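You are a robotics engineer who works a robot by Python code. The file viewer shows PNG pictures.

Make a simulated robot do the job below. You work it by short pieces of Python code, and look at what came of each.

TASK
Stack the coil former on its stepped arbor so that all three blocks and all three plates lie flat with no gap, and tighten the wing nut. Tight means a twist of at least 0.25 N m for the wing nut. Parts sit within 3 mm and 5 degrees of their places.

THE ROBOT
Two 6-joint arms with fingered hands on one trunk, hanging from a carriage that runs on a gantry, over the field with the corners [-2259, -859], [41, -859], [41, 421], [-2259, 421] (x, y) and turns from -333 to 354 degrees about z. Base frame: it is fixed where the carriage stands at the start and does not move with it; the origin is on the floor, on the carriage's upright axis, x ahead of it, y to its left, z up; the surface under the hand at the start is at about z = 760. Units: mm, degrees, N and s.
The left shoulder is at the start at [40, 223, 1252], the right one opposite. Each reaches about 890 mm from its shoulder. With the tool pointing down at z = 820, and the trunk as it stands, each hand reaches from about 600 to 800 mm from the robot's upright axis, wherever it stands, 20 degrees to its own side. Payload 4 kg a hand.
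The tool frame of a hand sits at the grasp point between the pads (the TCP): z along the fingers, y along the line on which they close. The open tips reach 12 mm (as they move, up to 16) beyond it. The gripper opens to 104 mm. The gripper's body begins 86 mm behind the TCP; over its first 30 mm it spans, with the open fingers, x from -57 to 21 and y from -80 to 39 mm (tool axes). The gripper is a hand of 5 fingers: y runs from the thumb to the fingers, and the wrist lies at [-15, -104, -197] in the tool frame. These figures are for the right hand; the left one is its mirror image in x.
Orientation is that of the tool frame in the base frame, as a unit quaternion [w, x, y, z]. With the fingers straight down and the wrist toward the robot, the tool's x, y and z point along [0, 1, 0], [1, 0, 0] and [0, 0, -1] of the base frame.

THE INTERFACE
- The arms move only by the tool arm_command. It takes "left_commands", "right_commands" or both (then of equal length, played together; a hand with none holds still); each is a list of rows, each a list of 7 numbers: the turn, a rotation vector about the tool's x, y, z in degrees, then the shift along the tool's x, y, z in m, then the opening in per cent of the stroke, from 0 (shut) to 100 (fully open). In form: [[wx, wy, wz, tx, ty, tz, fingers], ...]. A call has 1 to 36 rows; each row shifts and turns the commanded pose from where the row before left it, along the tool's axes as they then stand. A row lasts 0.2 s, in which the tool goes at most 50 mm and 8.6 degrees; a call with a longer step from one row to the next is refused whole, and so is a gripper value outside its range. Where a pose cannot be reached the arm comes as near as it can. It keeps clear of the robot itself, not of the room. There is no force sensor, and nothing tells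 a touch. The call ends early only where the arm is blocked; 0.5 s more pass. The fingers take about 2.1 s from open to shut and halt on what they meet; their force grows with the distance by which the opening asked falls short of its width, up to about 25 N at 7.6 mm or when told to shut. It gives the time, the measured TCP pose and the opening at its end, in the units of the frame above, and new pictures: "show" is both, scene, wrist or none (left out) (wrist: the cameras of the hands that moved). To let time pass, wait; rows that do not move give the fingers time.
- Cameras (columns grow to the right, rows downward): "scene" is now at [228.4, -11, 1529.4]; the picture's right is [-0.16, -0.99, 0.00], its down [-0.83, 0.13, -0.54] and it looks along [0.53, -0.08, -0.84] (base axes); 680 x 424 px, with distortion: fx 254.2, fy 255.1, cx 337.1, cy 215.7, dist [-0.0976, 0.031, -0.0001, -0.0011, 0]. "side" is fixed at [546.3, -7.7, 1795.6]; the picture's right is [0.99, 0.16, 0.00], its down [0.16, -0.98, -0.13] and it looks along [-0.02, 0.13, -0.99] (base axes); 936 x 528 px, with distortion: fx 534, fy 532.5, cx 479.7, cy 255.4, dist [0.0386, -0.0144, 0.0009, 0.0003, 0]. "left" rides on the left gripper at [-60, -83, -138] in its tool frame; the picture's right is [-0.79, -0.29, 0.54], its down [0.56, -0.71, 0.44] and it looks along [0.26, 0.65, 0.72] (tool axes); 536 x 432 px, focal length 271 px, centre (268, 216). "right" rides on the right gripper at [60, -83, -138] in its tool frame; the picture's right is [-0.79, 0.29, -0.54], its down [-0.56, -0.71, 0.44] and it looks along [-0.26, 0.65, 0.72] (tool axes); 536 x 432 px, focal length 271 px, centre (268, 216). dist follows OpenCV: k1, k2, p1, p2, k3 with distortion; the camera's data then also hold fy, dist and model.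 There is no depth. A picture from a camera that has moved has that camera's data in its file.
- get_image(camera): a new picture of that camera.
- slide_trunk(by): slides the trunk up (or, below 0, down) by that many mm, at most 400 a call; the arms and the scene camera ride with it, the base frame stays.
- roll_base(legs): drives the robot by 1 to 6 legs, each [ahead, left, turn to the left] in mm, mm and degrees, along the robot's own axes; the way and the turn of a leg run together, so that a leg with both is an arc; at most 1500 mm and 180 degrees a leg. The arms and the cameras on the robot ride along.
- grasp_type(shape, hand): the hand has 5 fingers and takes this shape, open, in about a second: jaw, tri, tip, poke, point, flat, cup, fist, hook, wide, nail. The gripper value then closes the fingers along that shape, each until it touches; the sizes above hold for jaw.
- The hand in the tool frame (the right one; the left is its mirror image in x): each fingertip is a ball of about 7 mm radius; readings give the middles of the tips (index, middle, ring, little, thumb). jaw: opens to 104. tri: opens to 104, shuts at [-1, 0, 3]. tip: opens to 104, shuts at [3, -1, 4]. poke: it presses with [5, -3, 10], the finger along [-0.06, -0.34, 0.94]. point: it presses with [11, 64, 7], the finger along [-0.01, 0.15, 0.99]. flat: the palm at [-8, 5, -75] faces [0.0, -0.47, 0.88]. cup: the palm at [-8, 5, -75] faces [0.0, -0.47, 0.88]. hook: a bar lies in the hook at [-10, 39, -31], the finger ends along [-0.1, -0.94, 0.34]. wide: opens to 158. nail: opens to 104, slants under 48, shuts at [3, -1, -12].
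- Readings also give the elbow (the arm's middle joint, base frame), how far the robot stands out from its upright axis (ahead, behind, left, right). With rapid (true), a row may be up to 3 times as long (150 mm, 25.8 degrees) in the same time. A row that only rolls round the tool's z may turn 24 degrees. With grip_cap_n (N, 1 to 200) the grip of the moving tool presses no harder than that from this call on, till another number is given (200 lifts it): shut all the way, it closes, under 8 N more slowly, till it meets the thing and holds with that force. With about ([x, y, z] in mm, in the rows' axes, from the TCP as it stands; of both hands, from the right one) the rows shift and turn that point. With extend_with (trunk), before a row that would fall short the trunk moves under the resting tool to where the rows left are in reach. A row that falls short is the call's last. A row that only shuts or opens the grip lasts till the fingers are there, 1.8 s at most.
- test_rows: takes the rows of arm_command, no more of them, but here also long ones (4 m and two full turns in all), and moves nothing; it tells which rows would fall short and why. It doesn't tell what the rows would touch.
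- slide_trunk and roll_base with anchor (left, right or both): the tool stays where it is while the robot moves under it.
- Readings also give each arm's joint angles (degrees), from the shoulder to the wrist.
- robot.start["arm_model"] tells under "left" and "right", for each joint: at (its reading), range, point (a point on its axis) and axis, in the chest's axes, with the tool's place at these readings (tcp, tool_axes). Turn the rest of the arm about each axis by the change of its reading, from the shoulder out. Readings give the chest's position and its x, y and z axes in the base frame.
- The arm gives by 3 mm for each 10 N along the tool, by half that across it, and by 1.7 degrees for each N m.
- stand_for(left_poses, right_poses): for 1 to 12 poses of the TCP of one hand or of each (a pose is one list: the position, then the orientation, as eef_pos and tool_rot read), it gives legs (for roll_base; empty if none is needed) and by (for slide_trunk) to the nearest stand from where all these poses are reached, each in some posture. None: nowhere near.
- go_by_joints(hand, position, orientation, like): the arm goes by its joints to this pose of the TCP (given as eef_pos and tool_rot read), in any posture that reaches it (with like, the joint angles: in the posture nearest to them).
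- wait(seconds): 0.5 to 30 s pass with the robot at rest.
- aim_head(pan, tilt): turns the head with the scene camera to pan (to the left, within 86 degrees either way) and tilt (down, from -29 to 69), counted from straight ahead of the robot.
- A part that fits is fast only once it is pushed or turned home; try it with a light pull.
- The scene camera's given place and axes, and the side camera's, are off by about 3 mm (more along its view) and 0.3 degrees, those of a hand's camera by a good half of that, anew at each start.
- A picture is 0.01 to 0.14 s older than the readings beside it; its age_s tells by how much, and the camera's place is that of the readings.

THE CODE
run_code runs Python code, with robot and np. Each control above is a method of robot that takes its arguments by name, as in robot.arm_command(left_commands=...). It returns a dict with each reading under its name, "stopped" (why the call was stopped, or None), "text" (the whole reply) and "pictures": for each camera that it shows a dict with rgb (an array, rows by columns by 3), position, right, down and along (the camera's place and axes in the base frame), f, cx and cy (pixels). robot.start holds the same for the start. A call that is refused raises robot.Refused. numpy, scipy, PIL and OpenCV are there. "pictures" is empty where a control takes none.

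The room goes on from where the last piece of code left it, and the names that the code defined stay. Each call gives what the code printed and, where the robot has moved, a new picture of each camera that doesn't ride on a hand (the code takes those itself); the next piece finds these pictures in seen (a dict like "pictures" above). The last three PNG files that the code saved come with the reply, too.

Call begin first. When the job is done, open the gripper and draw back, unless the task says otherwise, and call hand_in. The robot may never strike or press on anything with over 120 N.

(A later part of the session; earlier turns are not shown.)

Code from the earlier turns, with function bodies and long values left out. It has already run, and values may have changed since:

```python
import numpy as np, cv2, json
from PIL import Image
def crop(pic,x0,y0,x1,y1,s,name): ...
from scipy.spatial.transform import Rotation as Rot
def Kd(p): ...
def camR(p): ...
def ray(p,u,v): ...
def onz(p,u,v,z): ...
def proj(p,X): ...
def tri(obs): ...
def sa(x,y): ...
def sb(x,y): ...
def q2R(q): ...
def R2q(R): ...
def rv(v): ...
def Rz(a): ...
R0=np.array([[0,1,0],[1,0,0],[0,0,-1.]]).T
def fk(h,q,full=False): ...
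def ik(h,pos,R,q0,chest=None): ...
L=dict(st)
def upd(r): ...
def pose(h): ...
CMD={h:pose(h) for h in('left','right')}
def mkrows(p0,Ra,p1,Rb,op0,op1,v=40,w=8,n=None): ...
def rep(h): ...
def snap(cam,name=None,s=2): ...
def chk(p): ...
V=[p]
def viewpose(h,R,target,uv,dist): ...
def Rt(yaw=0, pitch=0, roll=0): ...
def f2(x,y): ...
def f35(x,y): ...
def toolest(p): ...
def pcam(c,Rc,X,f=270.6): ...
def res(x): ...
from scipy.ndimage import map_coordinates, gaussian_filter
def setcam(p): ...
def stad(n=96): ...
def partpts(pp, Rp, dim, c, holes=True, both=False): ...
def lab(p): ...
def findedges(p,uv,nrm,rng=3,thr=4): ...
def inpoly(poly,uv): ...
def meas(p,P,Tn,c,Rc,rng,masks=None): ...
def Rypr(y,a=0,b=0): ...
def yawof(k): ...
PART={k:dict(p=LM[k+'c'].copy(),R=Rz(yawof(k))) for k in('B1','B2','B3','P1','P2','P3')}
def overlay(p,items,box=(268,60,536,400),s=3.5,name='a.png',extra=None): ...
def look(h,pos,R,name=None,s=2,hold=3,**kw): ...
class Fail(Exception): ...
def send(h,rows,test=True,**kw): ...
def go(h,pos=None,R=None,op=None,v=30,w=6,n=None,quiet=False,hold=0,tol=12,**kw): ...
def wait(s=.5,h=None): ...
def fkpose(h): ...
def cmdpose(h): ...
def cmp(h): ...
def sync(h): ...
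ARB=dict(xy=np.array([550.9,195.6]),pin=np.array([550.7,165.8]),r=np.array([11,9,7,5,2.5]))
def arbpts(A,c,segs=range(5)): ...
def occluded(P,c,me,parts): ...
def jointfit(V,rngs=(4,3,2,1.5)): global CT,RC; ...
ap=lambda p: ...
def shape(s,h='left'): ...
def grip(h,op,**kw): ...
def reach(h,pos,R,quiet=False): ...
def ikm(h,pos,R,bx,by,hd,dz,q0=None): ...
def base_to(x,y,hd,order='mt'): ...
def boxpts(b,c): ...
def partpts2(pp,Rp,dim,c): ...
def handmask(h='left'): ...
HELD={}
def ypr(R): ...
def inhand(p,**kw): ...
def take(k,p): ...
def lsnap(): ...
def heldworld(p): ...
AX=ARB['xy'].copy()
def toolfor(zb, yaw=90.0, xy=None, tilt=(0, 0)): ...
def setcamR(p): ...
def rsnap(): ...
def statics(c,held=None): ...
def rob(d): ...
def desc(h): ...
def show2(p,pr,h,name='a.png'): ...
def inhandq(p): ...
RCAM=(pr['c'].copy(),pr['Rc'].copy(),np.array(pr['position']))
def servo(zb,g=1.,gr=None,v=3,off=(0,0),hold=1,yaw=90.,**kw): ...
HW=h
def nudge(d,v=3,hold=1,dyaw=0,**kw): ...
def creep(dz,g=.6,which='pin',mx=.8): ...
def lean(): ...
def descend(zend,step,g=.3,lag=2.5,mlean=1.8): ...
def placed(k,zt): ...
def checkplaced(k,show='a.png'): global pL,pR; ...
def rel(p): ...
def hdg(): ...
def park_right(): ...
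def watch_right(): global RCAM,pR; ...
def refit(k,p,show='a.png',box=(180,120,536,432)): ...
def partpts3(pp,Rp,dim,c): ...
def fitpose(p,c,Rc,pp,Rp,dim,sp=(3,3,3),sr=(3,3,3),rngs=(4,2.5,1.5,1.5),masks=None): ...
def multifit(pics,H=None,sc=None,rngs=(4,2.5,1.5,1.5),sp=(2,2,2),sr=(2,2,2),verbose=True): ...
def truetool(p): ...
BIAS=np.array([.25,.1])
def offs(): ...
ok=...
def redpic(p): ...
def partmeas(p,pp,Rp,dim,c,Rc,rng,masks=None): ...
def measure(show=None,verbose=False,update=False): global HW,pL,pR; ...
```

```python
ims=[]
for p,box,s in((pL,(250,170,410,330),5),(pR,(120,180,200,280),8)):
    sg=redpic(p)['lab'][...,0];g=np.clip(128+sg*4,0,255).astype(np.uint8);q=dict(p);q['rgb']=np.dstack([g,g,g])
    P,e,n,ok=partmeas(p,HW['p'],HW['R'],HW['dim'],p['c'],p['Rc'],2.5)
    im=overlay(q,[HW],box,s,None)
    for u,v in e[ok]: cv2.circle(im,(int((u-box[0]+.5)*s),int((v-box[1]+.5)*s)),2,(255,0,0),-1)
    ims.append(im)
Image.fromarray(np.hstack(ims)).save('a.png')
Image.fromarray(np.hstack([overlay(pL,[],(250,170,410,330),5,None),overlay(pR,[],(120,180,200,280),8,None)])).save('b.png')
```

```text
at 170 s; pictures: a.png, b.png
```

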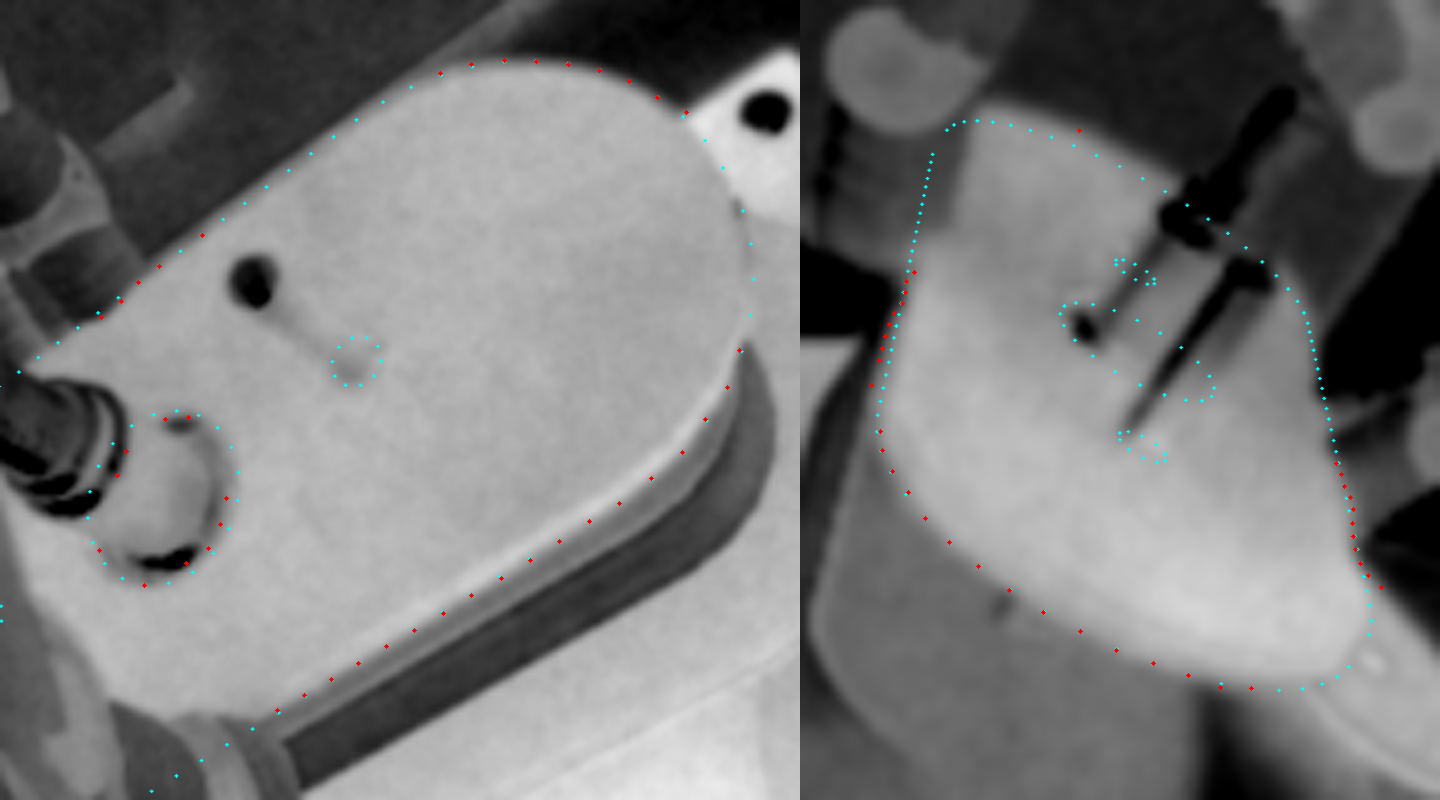

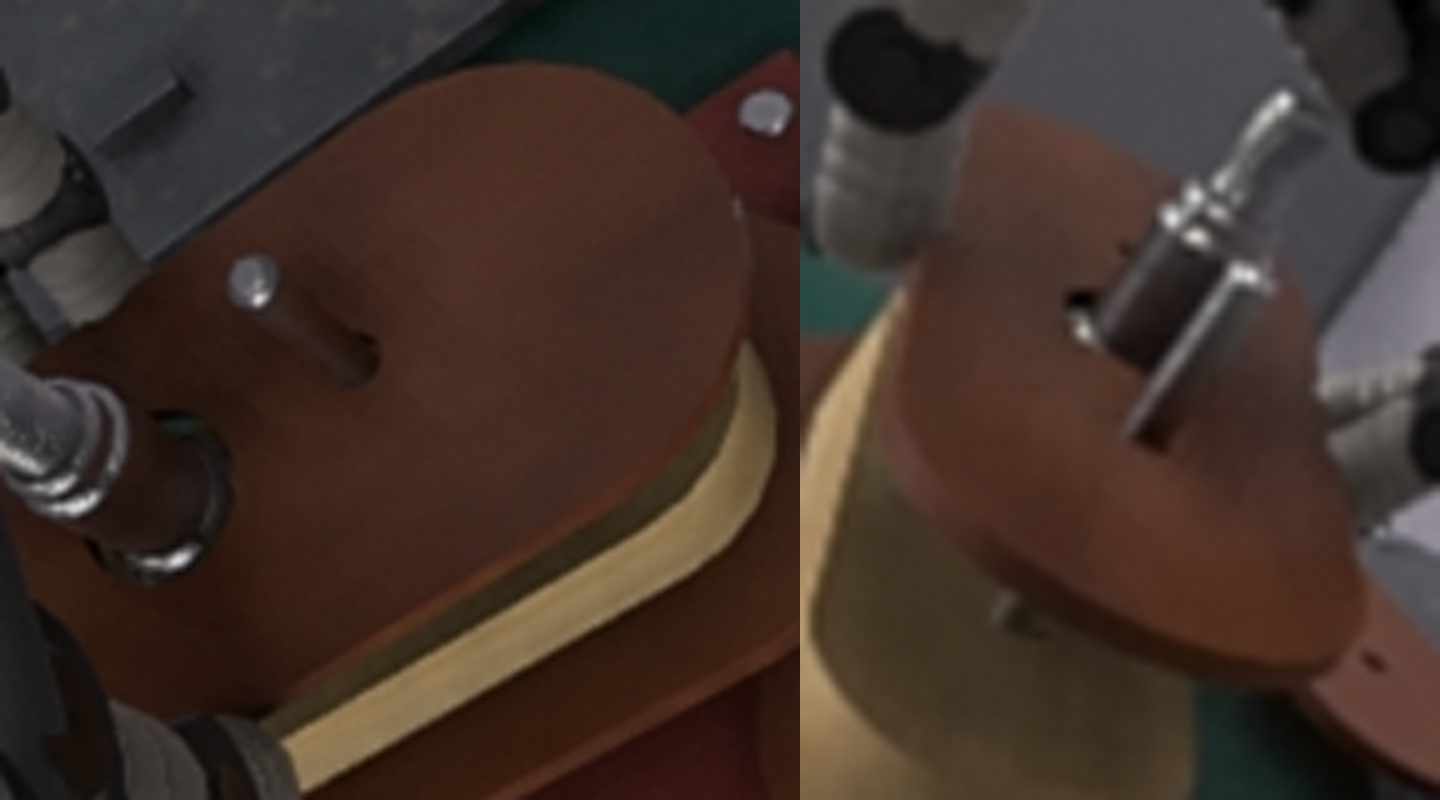

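```python
def partmeas(p,pp,Rp,dim,c,Rc,rng,masks=None):
    steep=(c-pp)@Rp[:,2]/np.linalg.norm(c-pp)
    if dim[2]>10:
        P,T=partpts2(pp,Rp,dim,c);e,n,ok=meas(p,P,T,c,Rc,rng,masks)
        if steep<.4: ok[96:136]=False
    else:
        P,T=partpts(pp,Rp,dim,c);Pl=(P-pp)@Rp;face=np.zeros(len(P),bool);face[:96]=Pl[:96,2]<-1
        e,n,ok=meas(p,P,T,c,Rc,rng,masks)
        if rng>2: ok&=~face
        if steep<.5: ok[96:136]=False
        rp=redpic(p);e2,n2,ok2=meas(rp,P[:96],T[:96],c,Rc,rng,masks)
        s=rp['lab'][...,0];a=map_coordinates(s,(e2+2.5*n2).T[::-1],order=1,mode='nearest');b=map_coordinates(s,(e2-2.5*n2).T[::-1],order=1,mode='nearest')
        ok2&=(np.maximum(a,b)>2)&(np.minimum(a,b)<0)&~face[:96]
        P=np.vstack([P,P[:96]]);e=np.vstack([e,e2]);n=np.vstack([n,n2]);ok=np.r_[ok,ok2]
    if np.hypot(*(pp[:2]-AX))<15 and pp[2]<885: ok&=~occluded(P,c,'H',{})
    return P,e,n,ok
HELD['dim']=np.array([151.6,59.7,4,22.3,6.3])
for k in('P2','P3'): PART[k]['dim'][2]=4
measure();measure('a.png')
ok=descend(832,2,mlean=2.5)
if ok: ok=descend(818,5,mlean=2.5)
if ok: ok=descend(812.3,1.5,mlean=2.5,lag=2)
show2(pL,pR,HW,'b.png')
```

```text
[cmd z 841.8 rd [ 0.7  0.7 -0.5]|hand [-4.6 -1.   0.1] [91.3  1.3  1.4] op 51.9]  bottom z 837.49 centre off [-0.25, -0.35] pinhole off [0.11, -0.3] yaw 90.90 lean(x,y) [0.47, -0.17]
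[cmd z 841.8 rd [ 0.7  0.7 -0.5]|hand [-4.6 -1.   0.2] [91.3  1.3  1.4] op 51.9]  bottom z 837.48 centre off [-0.25, -0.33] pinhole off [0.12, -0.28] yaw 90.92 lean(x,y) [0.46, -0.17]
[cmd z 839.8 rd [ 0.9  1.5 -0.1]|hand [-4.2 -0.7  0.6] [90.8  1.1  1. ] op 52.4]  bottom z 834.91 centre off [0.49, 0.91] pinhole off [0.59, 0.95] yaw 90.40 lean(x,y) [0.07, -0.35]
[cmd z 837.8 rd [0.8 0.6 0.9]|hand [-4.2 -1.   0.4] [90.5  1.1  1. ] op 52.4]  bottom z 833.83 centre off [0.77, -0.18] pinhole off [0.7, -0.13] yaw 90.10 lean(x,y) [0.05, -0.4]
[cmd z 835.9 rd [1.1 1.8 1.6]|hand [-4.3 -0.9  0.4] [90.5  1.   1. ] op 52.4]  bottom z 832.56 centre off [0.74, -0.37] pinhole off [0.67, -0.32] yaw 90.08 lean(x,y) [0.03, -0.46]
[cmd z 830.9 rd [0.5 1.9 1.2]|hand [-4.1 -1.3  0.4] [90.8  1.5  0.5] op 52.4]  bottom z 827.28 centre off [0.45, 0.81] pinhole off [0.57, 0.85] yaw 90.43 lean(x,y) [-0.47, -0.03]
[cmd z 825.9 rd [ 0.   1.4 -0.7]|hand [-4.2 -0.8  0.7] [90.9  1.1  1. ] op 52.7]  bottom z 820.76 centre off [-0.29, 0.46] pinhole off [-0.11, 0.51] yaw 90.56 lean(x,y) [0.07, -0.41]
[cmd z 823.2 rd [-0.4  1.6 -1. ]|hand [-4.7 -0.2  1.4] [91.1 -0.3  1.3] op 52.5]  bottom z 817.56 centre off [0.81, 0.03] pinhole off [1.1, 0.09] yaw 90.77 lean(x,y) [0.33, -1.75]
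[cmd z 821.7 rd [ 0.2  1.1 -0.7]|hand [-4.7 -0.3  1.1] [91.3  0.3  0.9] op 52.5]  bottom z 816.27 centre off [0.62, -0.35] pinhole off [0.99, -0.3] yaw 90.91 lean(x,y) [-0.07, -1.15]
[cmd z 820.2 rd [-0.6  1.8 -0.4]|hand [-4.5 -0.4  0.8] [91.5  1.4  1.3] op 52.4]  bottom z 815.38 centre off [-0.54, -0.14] pinhole off [-0.09, -0.09] yaw 91.08 lean(x,y) [0.37, -0.04]
[cmd z 818.7 rd [ 0.3 -0.1  0.2]|hand [-4.  -0.7  0.8] [90.3  0.7  1.3] op 52.9]  bottom z 814.20 centre off [0.01, 0.3] pinhole off [-0.12, 0.35] yaw 89.97 lean(x,y) [0.32, -0.8]
[cmd z 817.2 rd [-0.4  1.  -0.4]|hand [-4.2 -0.8  0.6] [90.8  1.8  1.1] op 52.8]  bottom z 812.15 centre off [-0.12, -0.07] pinhole off [-0.02, -0.03] yaw 90.42 lean(x,y) [0.1, 0.32]
at 178 s; pictures: scene, side, a.png, b.png
```

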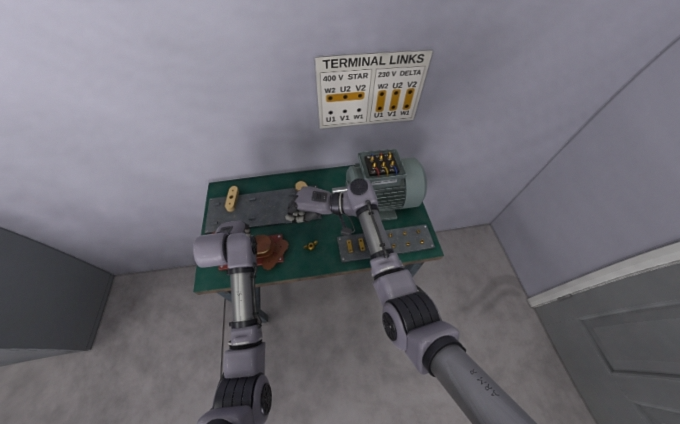

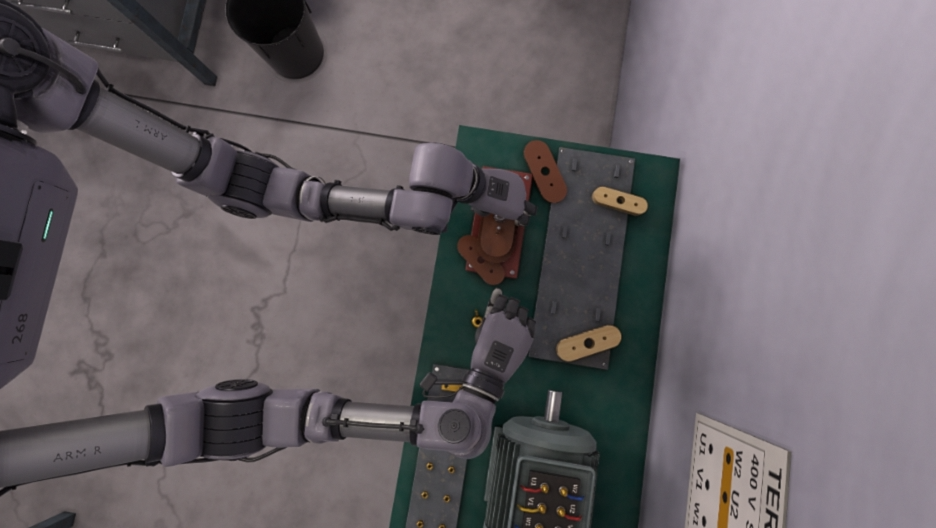

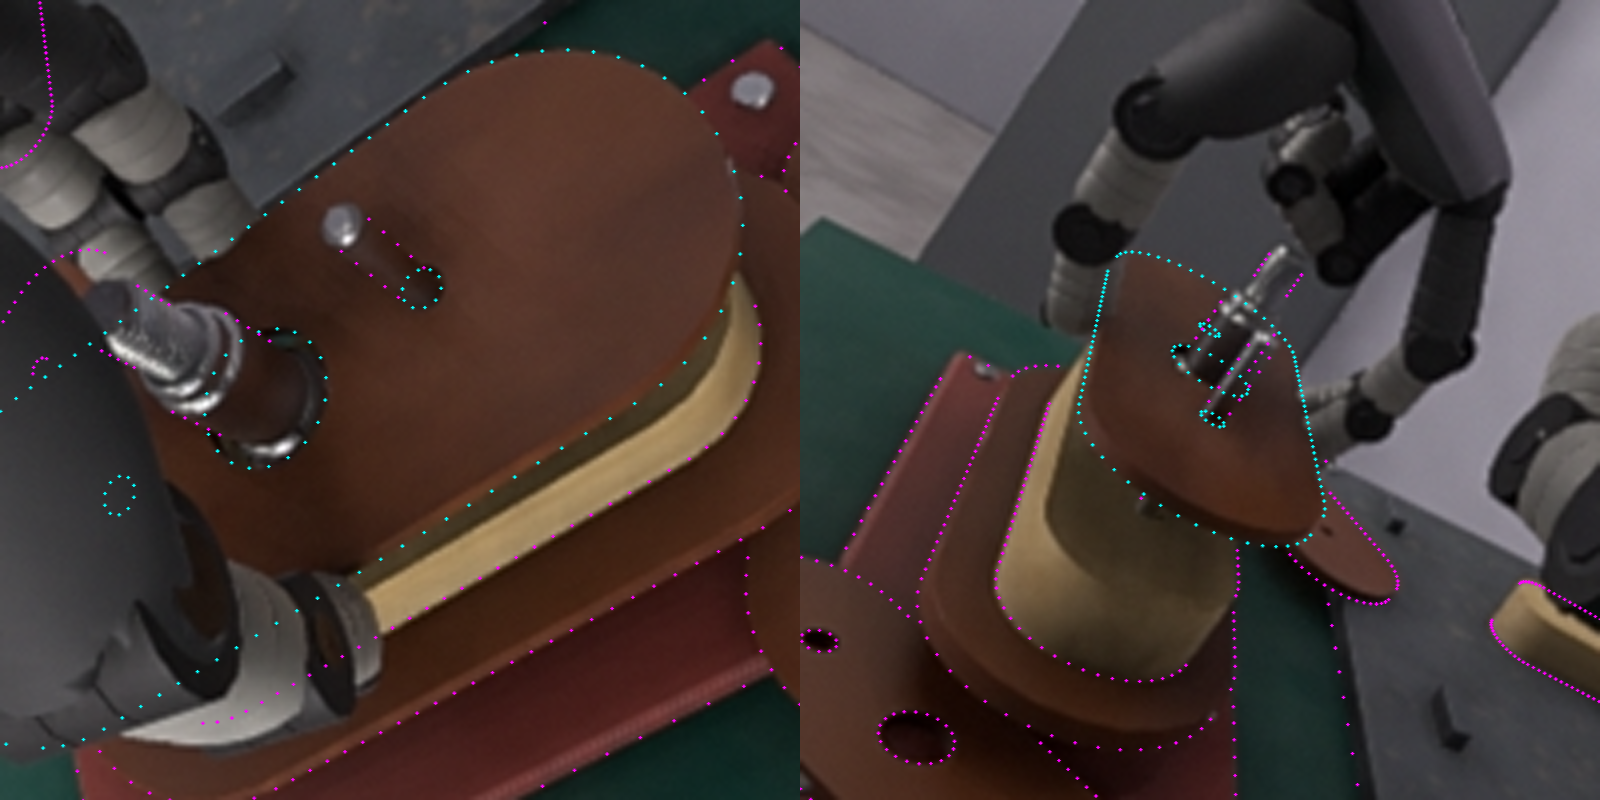

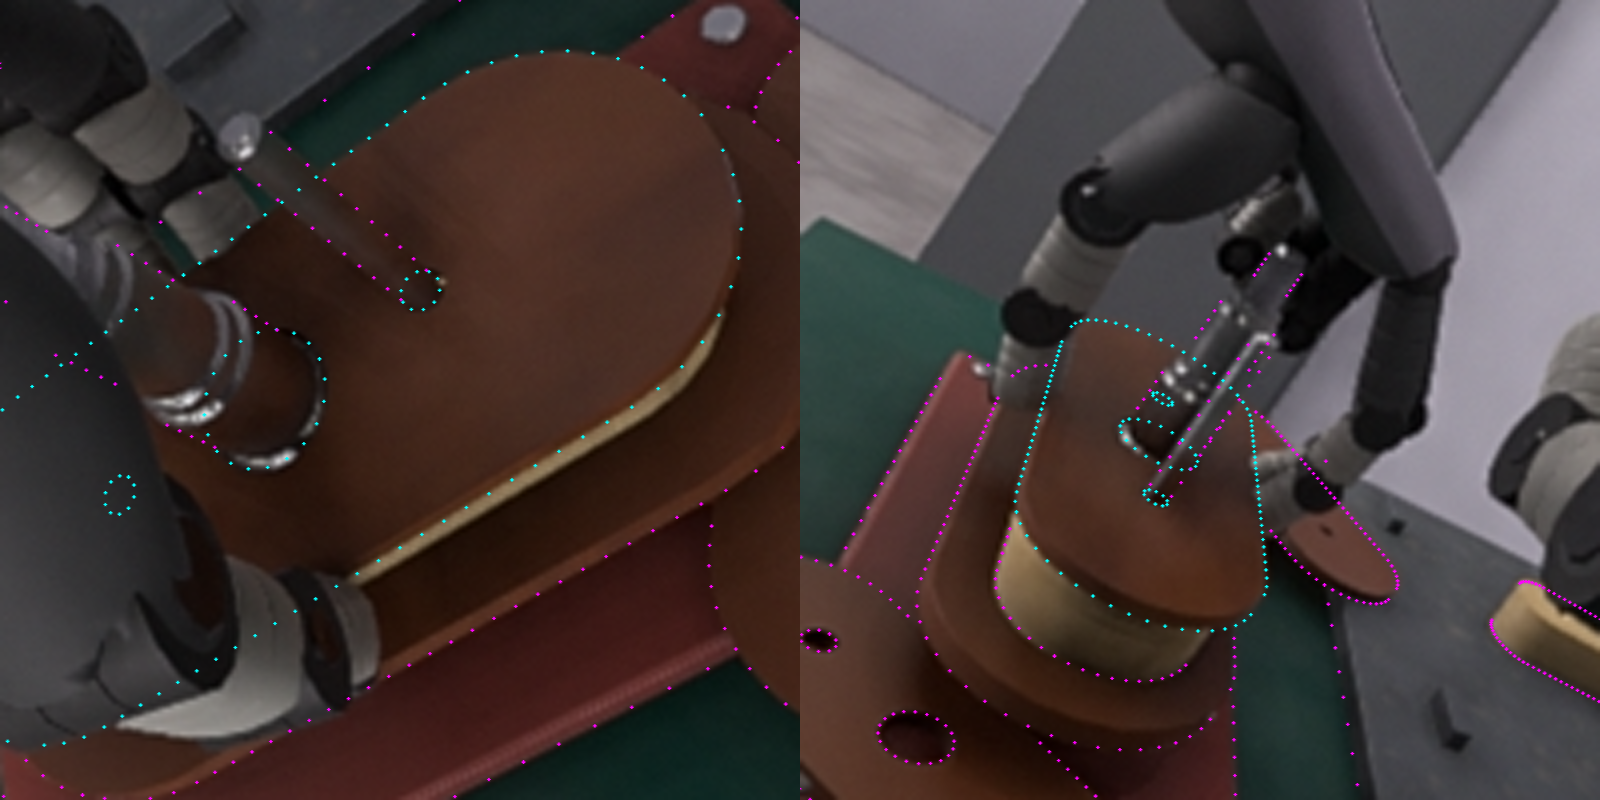

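```python
nudge([0,0,-.7]);measure()
grip('left',72)
placed('P1',816.3)
nudge([0,0,25],v=8);h=checkplaced('P1','a.png');PART['P1'].update(p=h['p'],R=h['R'])
go('left',[551,200,935],v=20,quiet=True)
print('shaft end',tri([(V[3],*f2(906,60)),(V[4],*f2(709,130))]))
park_right()
go('left',[590,230,945],Rt(-30))
base_to(35,90,-30)
grip('left',54)
d=PART['B2'];yb=ypr(d['R'])[0];Rg=Rt(yb-90);tg=d['p']+4*Rg[:,0]
go('left',[*tg[:2],900],Rg)
go('left',[*tg[:2],830],Rg,v=12,hold=1);p=lsnap();refit('B2',p,'b.png',(150,60,536,400))
```

```text
[cmd z 816.5 rd [-0.2  1.1 -0.2]|hand [-4.2 -0.6  0.3] [90.7  1.8  1.5] op 52.7]  bottom z 811.98 centre off [0.21, 0.03] pinhole off [0.29, 0.08] yaw 90.37 lean(x,y) [0.49, 0.3]
left 72 opening 74.9 [[-10.1, 46.4, 4.2], [9.7, 44.2, 3.8], [26.0, -7.6, -56.0], [42.8, -8.8, -63.3], [-0.3, -45.6, 2.8]] t 180.2
  cams [[-0.27, -0.14, 0.97, 0.1, 0.03, -0.01], [-0.13, 0.01, 0.42, -0.07, -0.02, 0.02]] n [(401, 90), (390, 94)] rms 0.66
  bottom z 811.76 centre off [-0.25, 0.03] pinhole off [-0.31, 0.07] yaw 90.10 lean(x,y) [-0.95, 0.09]
shaft end (array([691.7, -98.7, 850.9]), [array([ 0.1, -0.8]), array([0.1, 0.5])])
left t 187.4 pos [589.9 230.7 947.6] err [-0.1  0.7  2.6] roterr [0.0, 0.0, 0.0] open 74.8 q [40.8, 5.4, 0.0, 83.1, 23.0, -91.1, -25.5] chest z 1251.8
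base [35.5, 87.3, -29.7] [35.3, 89.2, 1252.7] L [728.8 -11.6 946.7] [728.6 -10.6 945.4] R [ 543.9 -268.5 1101. ]
left 54 opening 57.4 [[-9.3, 35.4, 4.2], [10.0, 34.7, 3.7], [26.0, -7.6, -56.0], [41.4, -9.6, -62.3], [0.2, -37.3, 2.8]] t 192.3
left t 193.8 pos [754.   -7.7 898.3] err [-0.4 -0.3 -1.7] roterr [0.0, 0.0, -0.18] open 57.1 q [42.3, 7.2, 0.0, 71.0, 26.8, -82.6, -32.9] chest z 1252.7
left t 195.4 pos [754.   -7.6 828.9] err [-0.4 -0.2 -1.1] roterr [0.08, 0.14, -0.18] open 57.1 q [40.6, 6.8, 0.0, 61.7, 27.5, -72.7, -37.6] chest z 1252.7
B2 [750.9  -9.3 787.7] [27.2 -0.4  0.1] moved [ 0.1 -0.  -0.1]
at 195 s; pictures: scene, side, a.png, b.png
```

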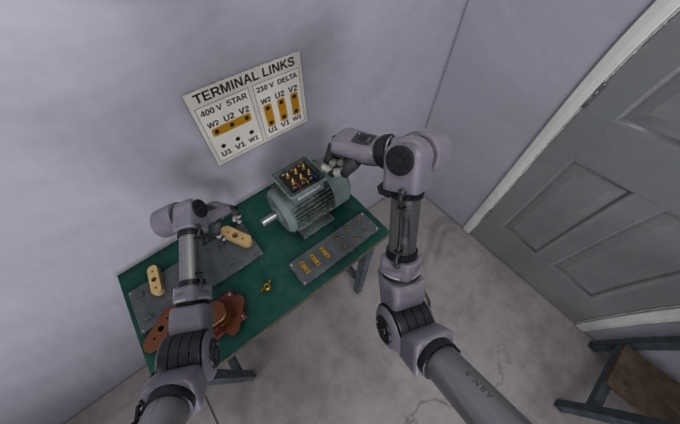

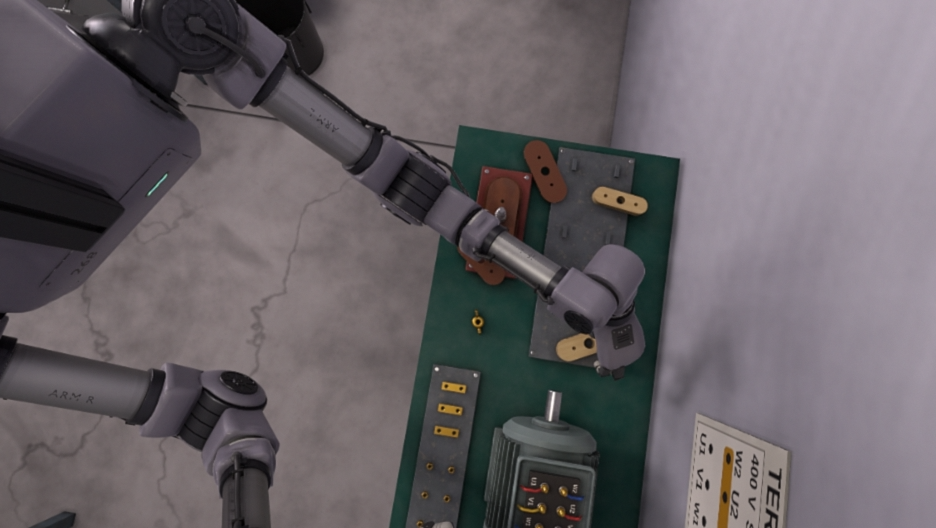

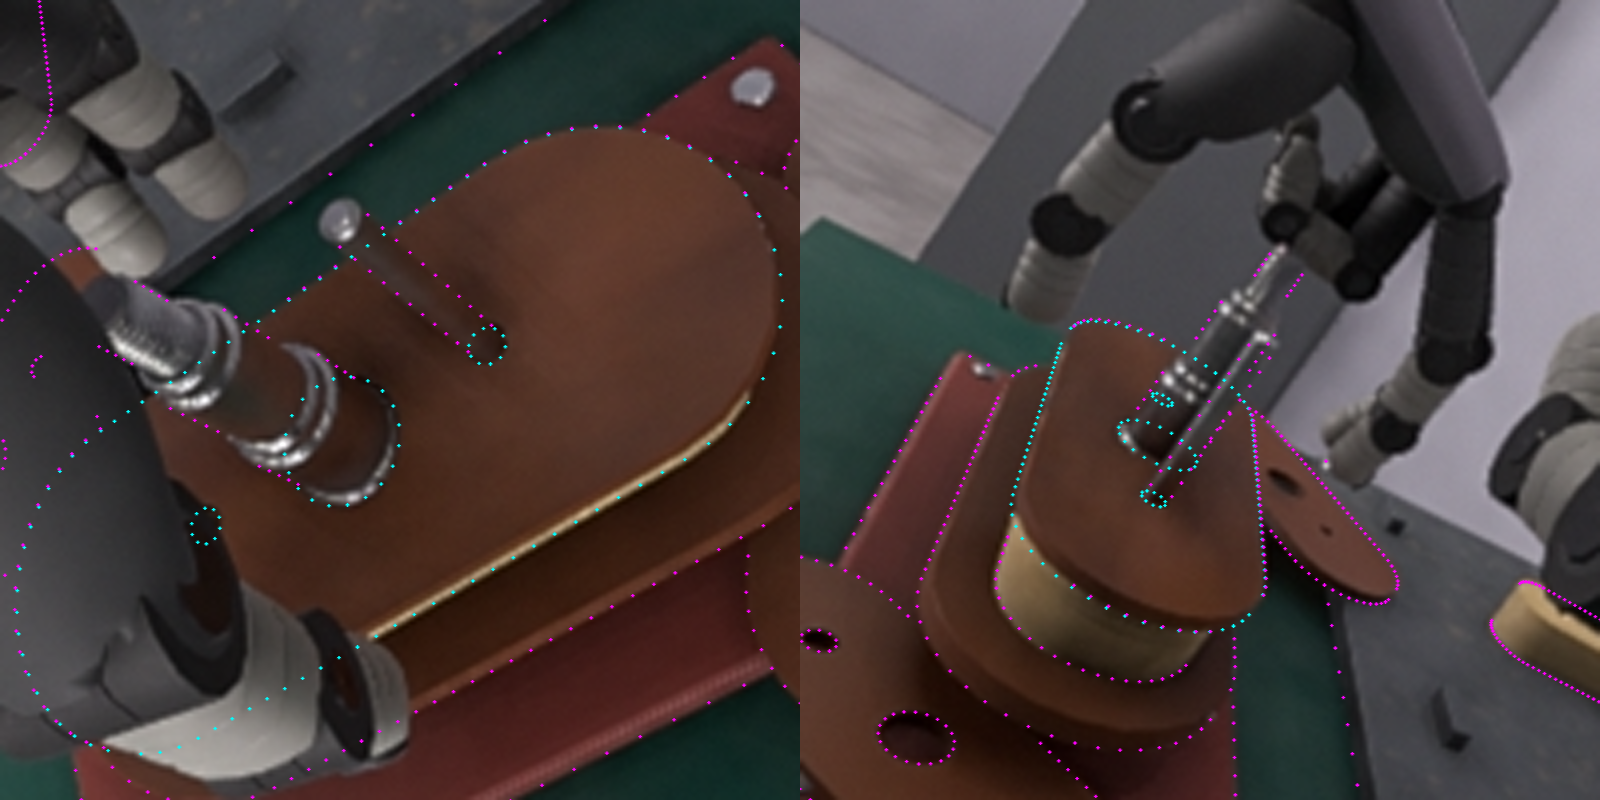

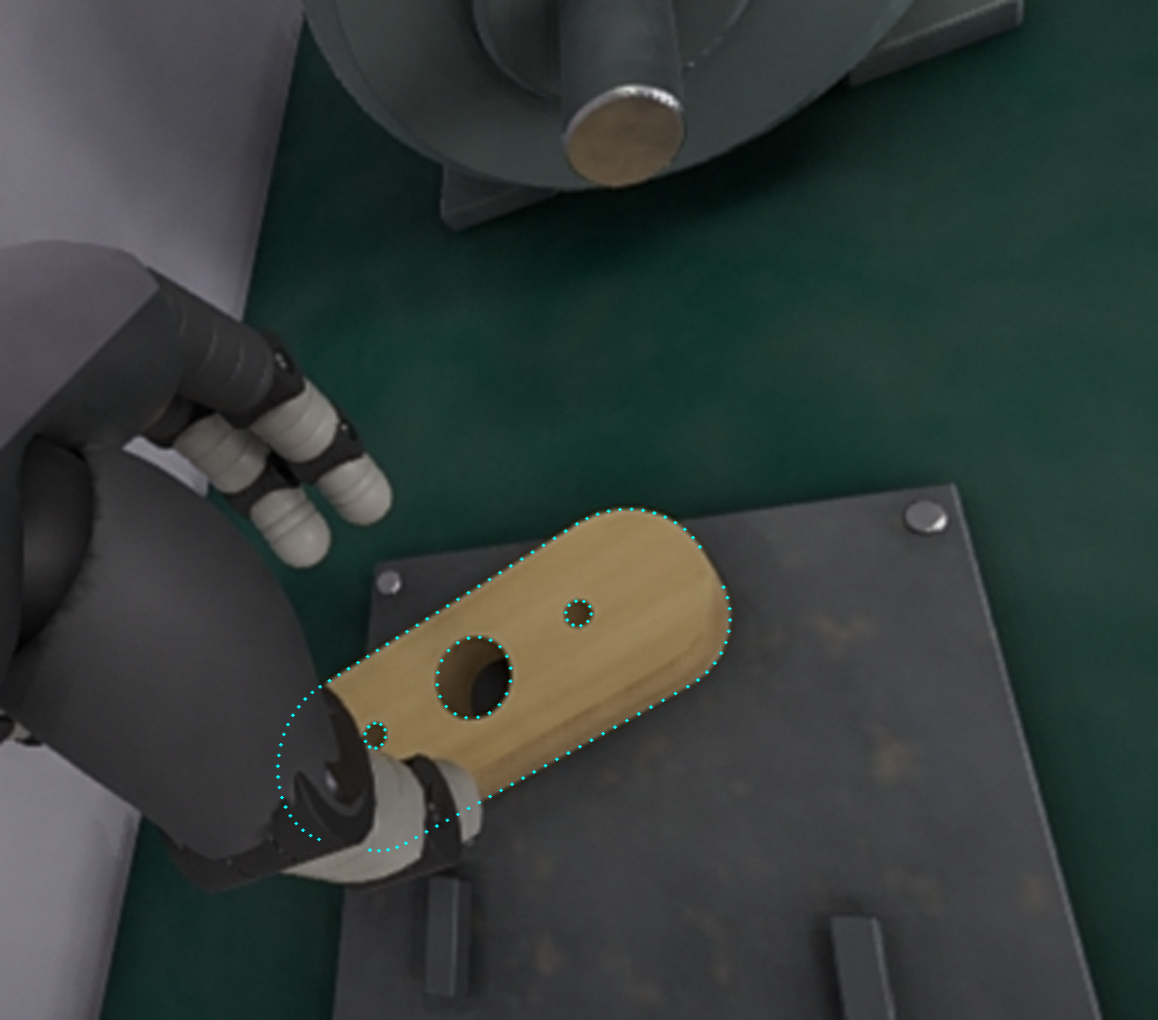

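```python
go('left',[*tg[:2],800],v=10,quiet=True)
go('left',[*tg[:2],784.5],v=5,hold=1)
grip('left',0,grip_cap_n=12);wait(.5)
p=lsnap();take('B2',p);inhand(p)
nudge([0,0,14],v=4);p=lsnap();inhand(p)
assert abs(HELD['p'][2]+4)<3
go('left',[745,10,940],v=15,quiet=True)
go('left',[720,60,945],v=20,quiet=True)
base_to(-60,-30,0,order='tm')
p=lsnap();inhand(p);print(L['left_opening'])
t,R=toolfor(920);go('left',t,R)
watch_right()
p=lsnap();inhand(p)
t,R=toolfor(890);go('left',t,R,v=10,hold=2)
measure('a.png',True,update=True)
```

```text
left t 197.7 pos [753.   -7.3 783.6] err [-1.4  0.1 -0.9] roterr [0.08, 0.14, -0.18] open 57.1 q [40.9, 6.4, 0.0, 53.1, 28.5, -65.3, -41.6] chest z 1252.7
left 0 opening 35.1 [[-7.8, 23.5, 4.1], [10.0, 23.9, 4.2], [26.3, -7.1, -61.4], [42.1, -10.0, -65.6], [-0.3, -26.3, 3.3]] t 199.4
  in hand [-3.17, -0.68, -4.53] ypr(level tool) [90.22, -0.91, 0.61] {'n': 103, 'rms': 0.69, 'sd': [0.08, 0.15, 0.25, 0.2, 0.35, 0.24]}
  in hand [-3.03, -0.64, -4.79] ypr(level tool) [90.43, -0.03, 1.66] {'n': 103, 'rms': 0.64, 'sd': [0.07, 0.14, 0.21, 0.19, 0.29, 0.24]}
base [-59.3, -28.1, -1.2] [-58.7, -27.0, 1253.3] L [556.2 270.4 942.9] [556.4 269.5 943. ] R [ 558.9 -100.1 1101. ]
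  in hand [-3.13, -0.95, -4.72] ypr(level tool) [91.02, -1.2, 1.1] {'n': 102, 'rms': 0.7, 'sd': [0.08, 0.16, 0.23, 0.18, 0.33, 0.26]}
34.7
left t 210.1 pos [552.2 200.3 936.1] err [0.2 1.3 1. ] roterr [-0.03, -0.1, -0.1] open 34.7 q [29.4, -4.6, 0.0, 97.9, -3.7, -89.1, 0.2] chest z 1253.3
  cams [[-0.66, -0.4, -1.06, -0.17, -0.18, 0.03]] n [(477, 0)] rms 0.73
  in hand [-3.23, -0.73, -4.57] ypr(level tool) [91.09, -1.11, 1.01] {'n': 103, 'rms': 0.65, 'sd': [0.08, 0.15, 0.22, 0.18, 0.32, 0.25]}
left t 214.5 pos [552.6 197.8 904.8] err [ 0.8 -1.3 -0.4] roterr [-0.12, -0.03, -0.03] open 35.0 q [26.9, -4.7, 0.0, 95.5, -3.7, -84.4, 0.2] chest z 1253.3
  cams [[-0.58, -0.14, -0.25, 0.05, -0.22, 0.1], [-0.04, 0.03, 0.11, -0.01, 0.01, 0.03]] n [(318, 102), (469, 110)] rms 0.71
  bottom z 888.99 centre off [0.7, -1.64] pinhole off [0.49, -1.59] yaw 89.81 lean(x,y) [-0.67, 0.82]
[cmd z 905.2 rd [ 0.8 -1.3 -0.4]|hand [-3.1 -0.9 -4.6] [90.8 -0.3  0.5] op 35.0]  bottom z 888.99 centre off [0.7, -1.64] pinhole off [0.49, -1.59] yaw 89.81 lean(x,y) [-0.67, 0.82]
at 215 s; pictures: scene, side, a.png
```

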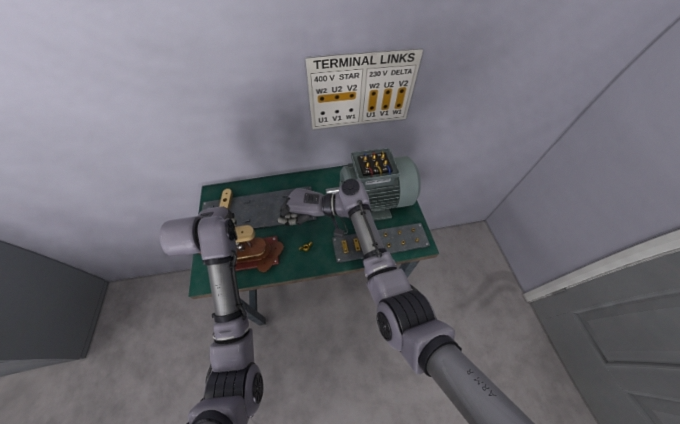

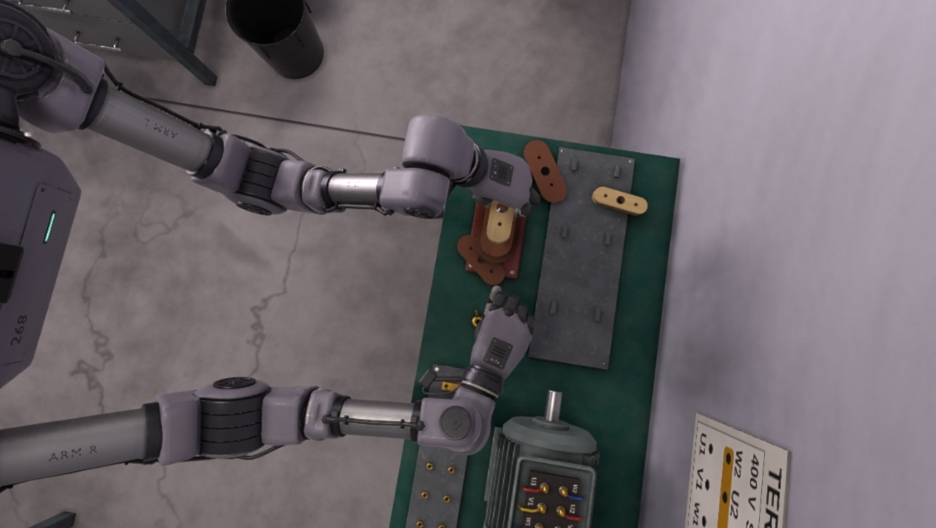

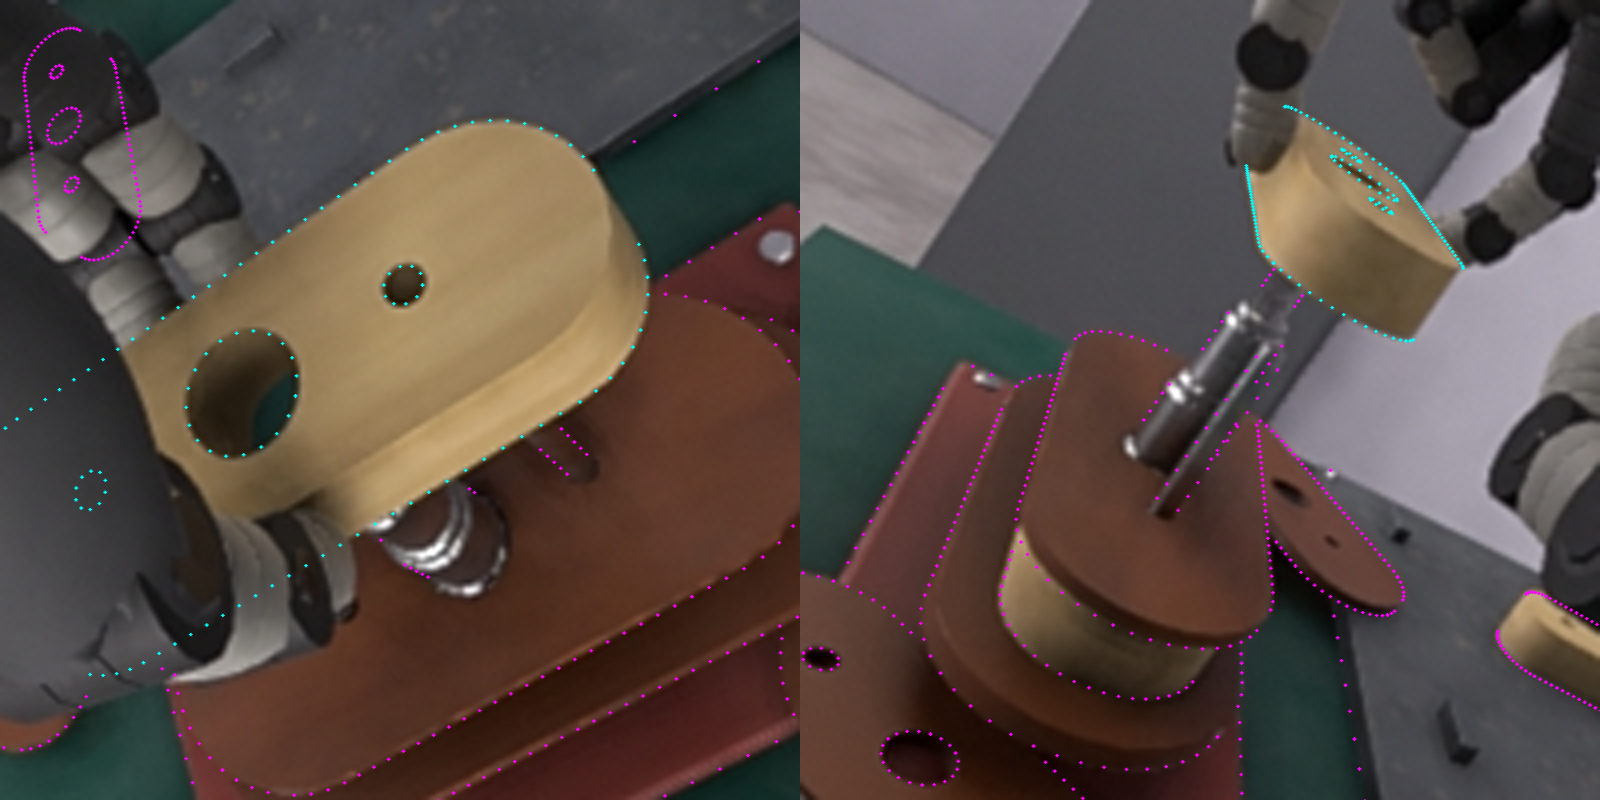

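```python
def onpin(zend=862,nmax=16):
    for i in range(nmax):
        z,c,ph=offs();ly=np.degrees(HW['R'][1,2])
        if z<zend: return True
        if z<867.5 and (ly>1.3 or np.linalg.norm(ph)>.8): creep(0.3 if ly>2.2 else 0,g=.7)
        else: creep(-1.3,g=.4)
        if lean()>4: break
    print('NOT ON PIN');return False
servo(881,off=BIAS);measure(update=True)
servo(873,.7,off=BIAS);measure(update=True)
servo(869.5,.4,gr=.5,off=BIAS);measure()
ok=onpin()
show2(pL,pR,HW)
```

```text
[cmd z 897.3 rd [ 0.7 -0.2  0.2]|hand [-3.1 -0.8 -4.6] [90.7 -0.3  0.7] op 35.0]  bottom z 881.60 centre off [-0.09, 1.32] pinhole off [-0.42, 1.37] yaw 89.60 lean(x,y) [0.32, -0.32]
[cmd z 888.7 rd [-0.2 -1.2 -2.4]|hand [-3.1 -0.8 -4.6] [90.7 -0.3  0.7] op 35.0]  bottom z 872.48 centre off [-0.09, 0.03] pinhole off [-0.23, 0.08] yaw 89.94 lean(x,y) [-0.24, 0.04]
[cmd z 885.7 rd [ 0.4 -0.8  0.1]|hand [-3.1 -0.7 -4.5] [90.7 -0.3  0.7] op 35.0]  bottom z 870.20 centre off [0.08, -0.16] pinhole off [-0.07, -0.11] yaw 89.93 lean(x,y) [-0.11, 0.03]
[cmd z 884.4 rd [ 0.  -0.7  0.6]|hand [-3.1 -0.7 -4.6] [90.5 -0.4  0.8] op 35.0]  bottom z 869.81 centre off [0.96, -0.11] pinhole off [0.75, -0.07] yaw 89.80 lean(x,y) [-0.05, 0.02]
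[cmd z 883.1 rd [ 1.  -1.1  0.6]|hand [-3.1 -0.8 -4.5] [90.8 -0.3  0.8] op 35.0]  bottom z 868.38 centre off [0.24, -0.2] pinhole off [0.14, -0.15] yaw 90.02 lean(x,y) [-0.01, 0.01]
[cmd z 881.8 rd [-0.1  0.8 -0.5]|hand [-3.1 -0.7 -4.6] [90.6 -0.4  0.9] op 35.0]  bottom z 866.85 centre off [-0.42, 0.72] pinhole off [-0.6, 0.76] yaw 89.87 lean(x,y) [0.09, 0.05]
[cmd z 881.8 rd [-0.2  0.5  2.9]|hand [-3.1 -0.8 -4.5] [90.7 -0.3  0.7] op 35.0]  bottom z 867.45 centre off [0.6, 0.85] pinhole off [0.47, 0.89] yaw 89.97 lean(x,y) [-0.07, 0.05]
[cmd z 881.8 rd [ 0.3 -0.1  0.1]|hand [-3.1 -0.8 -4.6] [90.8 -0.4  0.8] op 35.0]  bottom z 866.63 centre off [0.45, -0.46] pinhole off [0.36, -0.41] yaw 90.05 lean(x,y) [-0.06, -0.02]
[cmd z 880.5 rd [ 0.5 -0.4  1.1]|hand [-2.9 -0.7 -4.6] [90.5  0.5  0.8] op 35.0]  bottom z 865.61 centre off [0.61, -0.66] pinhole off [0.37, -0.61] yaw 89.76 lean(x,y) [-0.04, 0.92]
[cmd z 879.2 rd [0.9 0.7 1. ]|hand [-2.7 -0.9 -4.8] [90.8  1.9  0.7] op 35.3]  bottom z 864.88 centre off [0.44, -0.59] pinhole off [0.32, -0.52] yaw 89.99 lean(x,y) [-0.14, 2.32]
[cmd z 879.5 rd [-1.  -1.2  0.4]|hand [-3.  -0.8 -4.5] [90.5 -0.2  0.8] op 35.3]  bottom z 864.32 centre off [-0.75, -0.15] pinhole off [-1.01, -0.1] yaw 89.72 lean(x,y) [-0.06, 0.18]
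[cmd z 879.5 rd [-1.6 -1.2  0.6]|hand [-2.9 -0.7 -4.4] [90.3 -0.2  0.9] op 35.3]  bottom z 864.34 centre off [-0.66, 0.13] pinhole off [-1.01, 0.18] yaw 89.54 lean(x,y) [0.01, 0.14]
[cmd z 879.5 rd [-1.1  0.   1.4]|hand [-2.8 -0.9 -4.5] [89.7 -0.1  0.9] op 35.0]  bottom z 864.06 centre off [1.01, 0.73] pinhole off [0.29, 0.78] yaw 88.85 lean(x,y) [0.12, 0.31]
[cmd z 878.2 rd [-0.  -0.5  0.3]|hand [-2.7 -0.9 -4.6] [89.8  0.1  0.9] op 35.0]  bottom z 862.61 centre off [0.92, 0.48] pinhole off [0.25, 0.53] yaw 88.94 lean(x,y) [0.11, 0.39]
[cmd z 876.9 rd [ 0.3 -0.9  0.2]|hand [-2.8 -0.9 -4.6] [89.9 -0.2  0.9] op 35.0]  bottom z 861.22 centre off [0.87, 0.52] pinhole off [0.28, 0.57] yaw 89.09 lean(x,y) [0.08, 0.18]
at 224 s; pictures: scene, side, a.png
```

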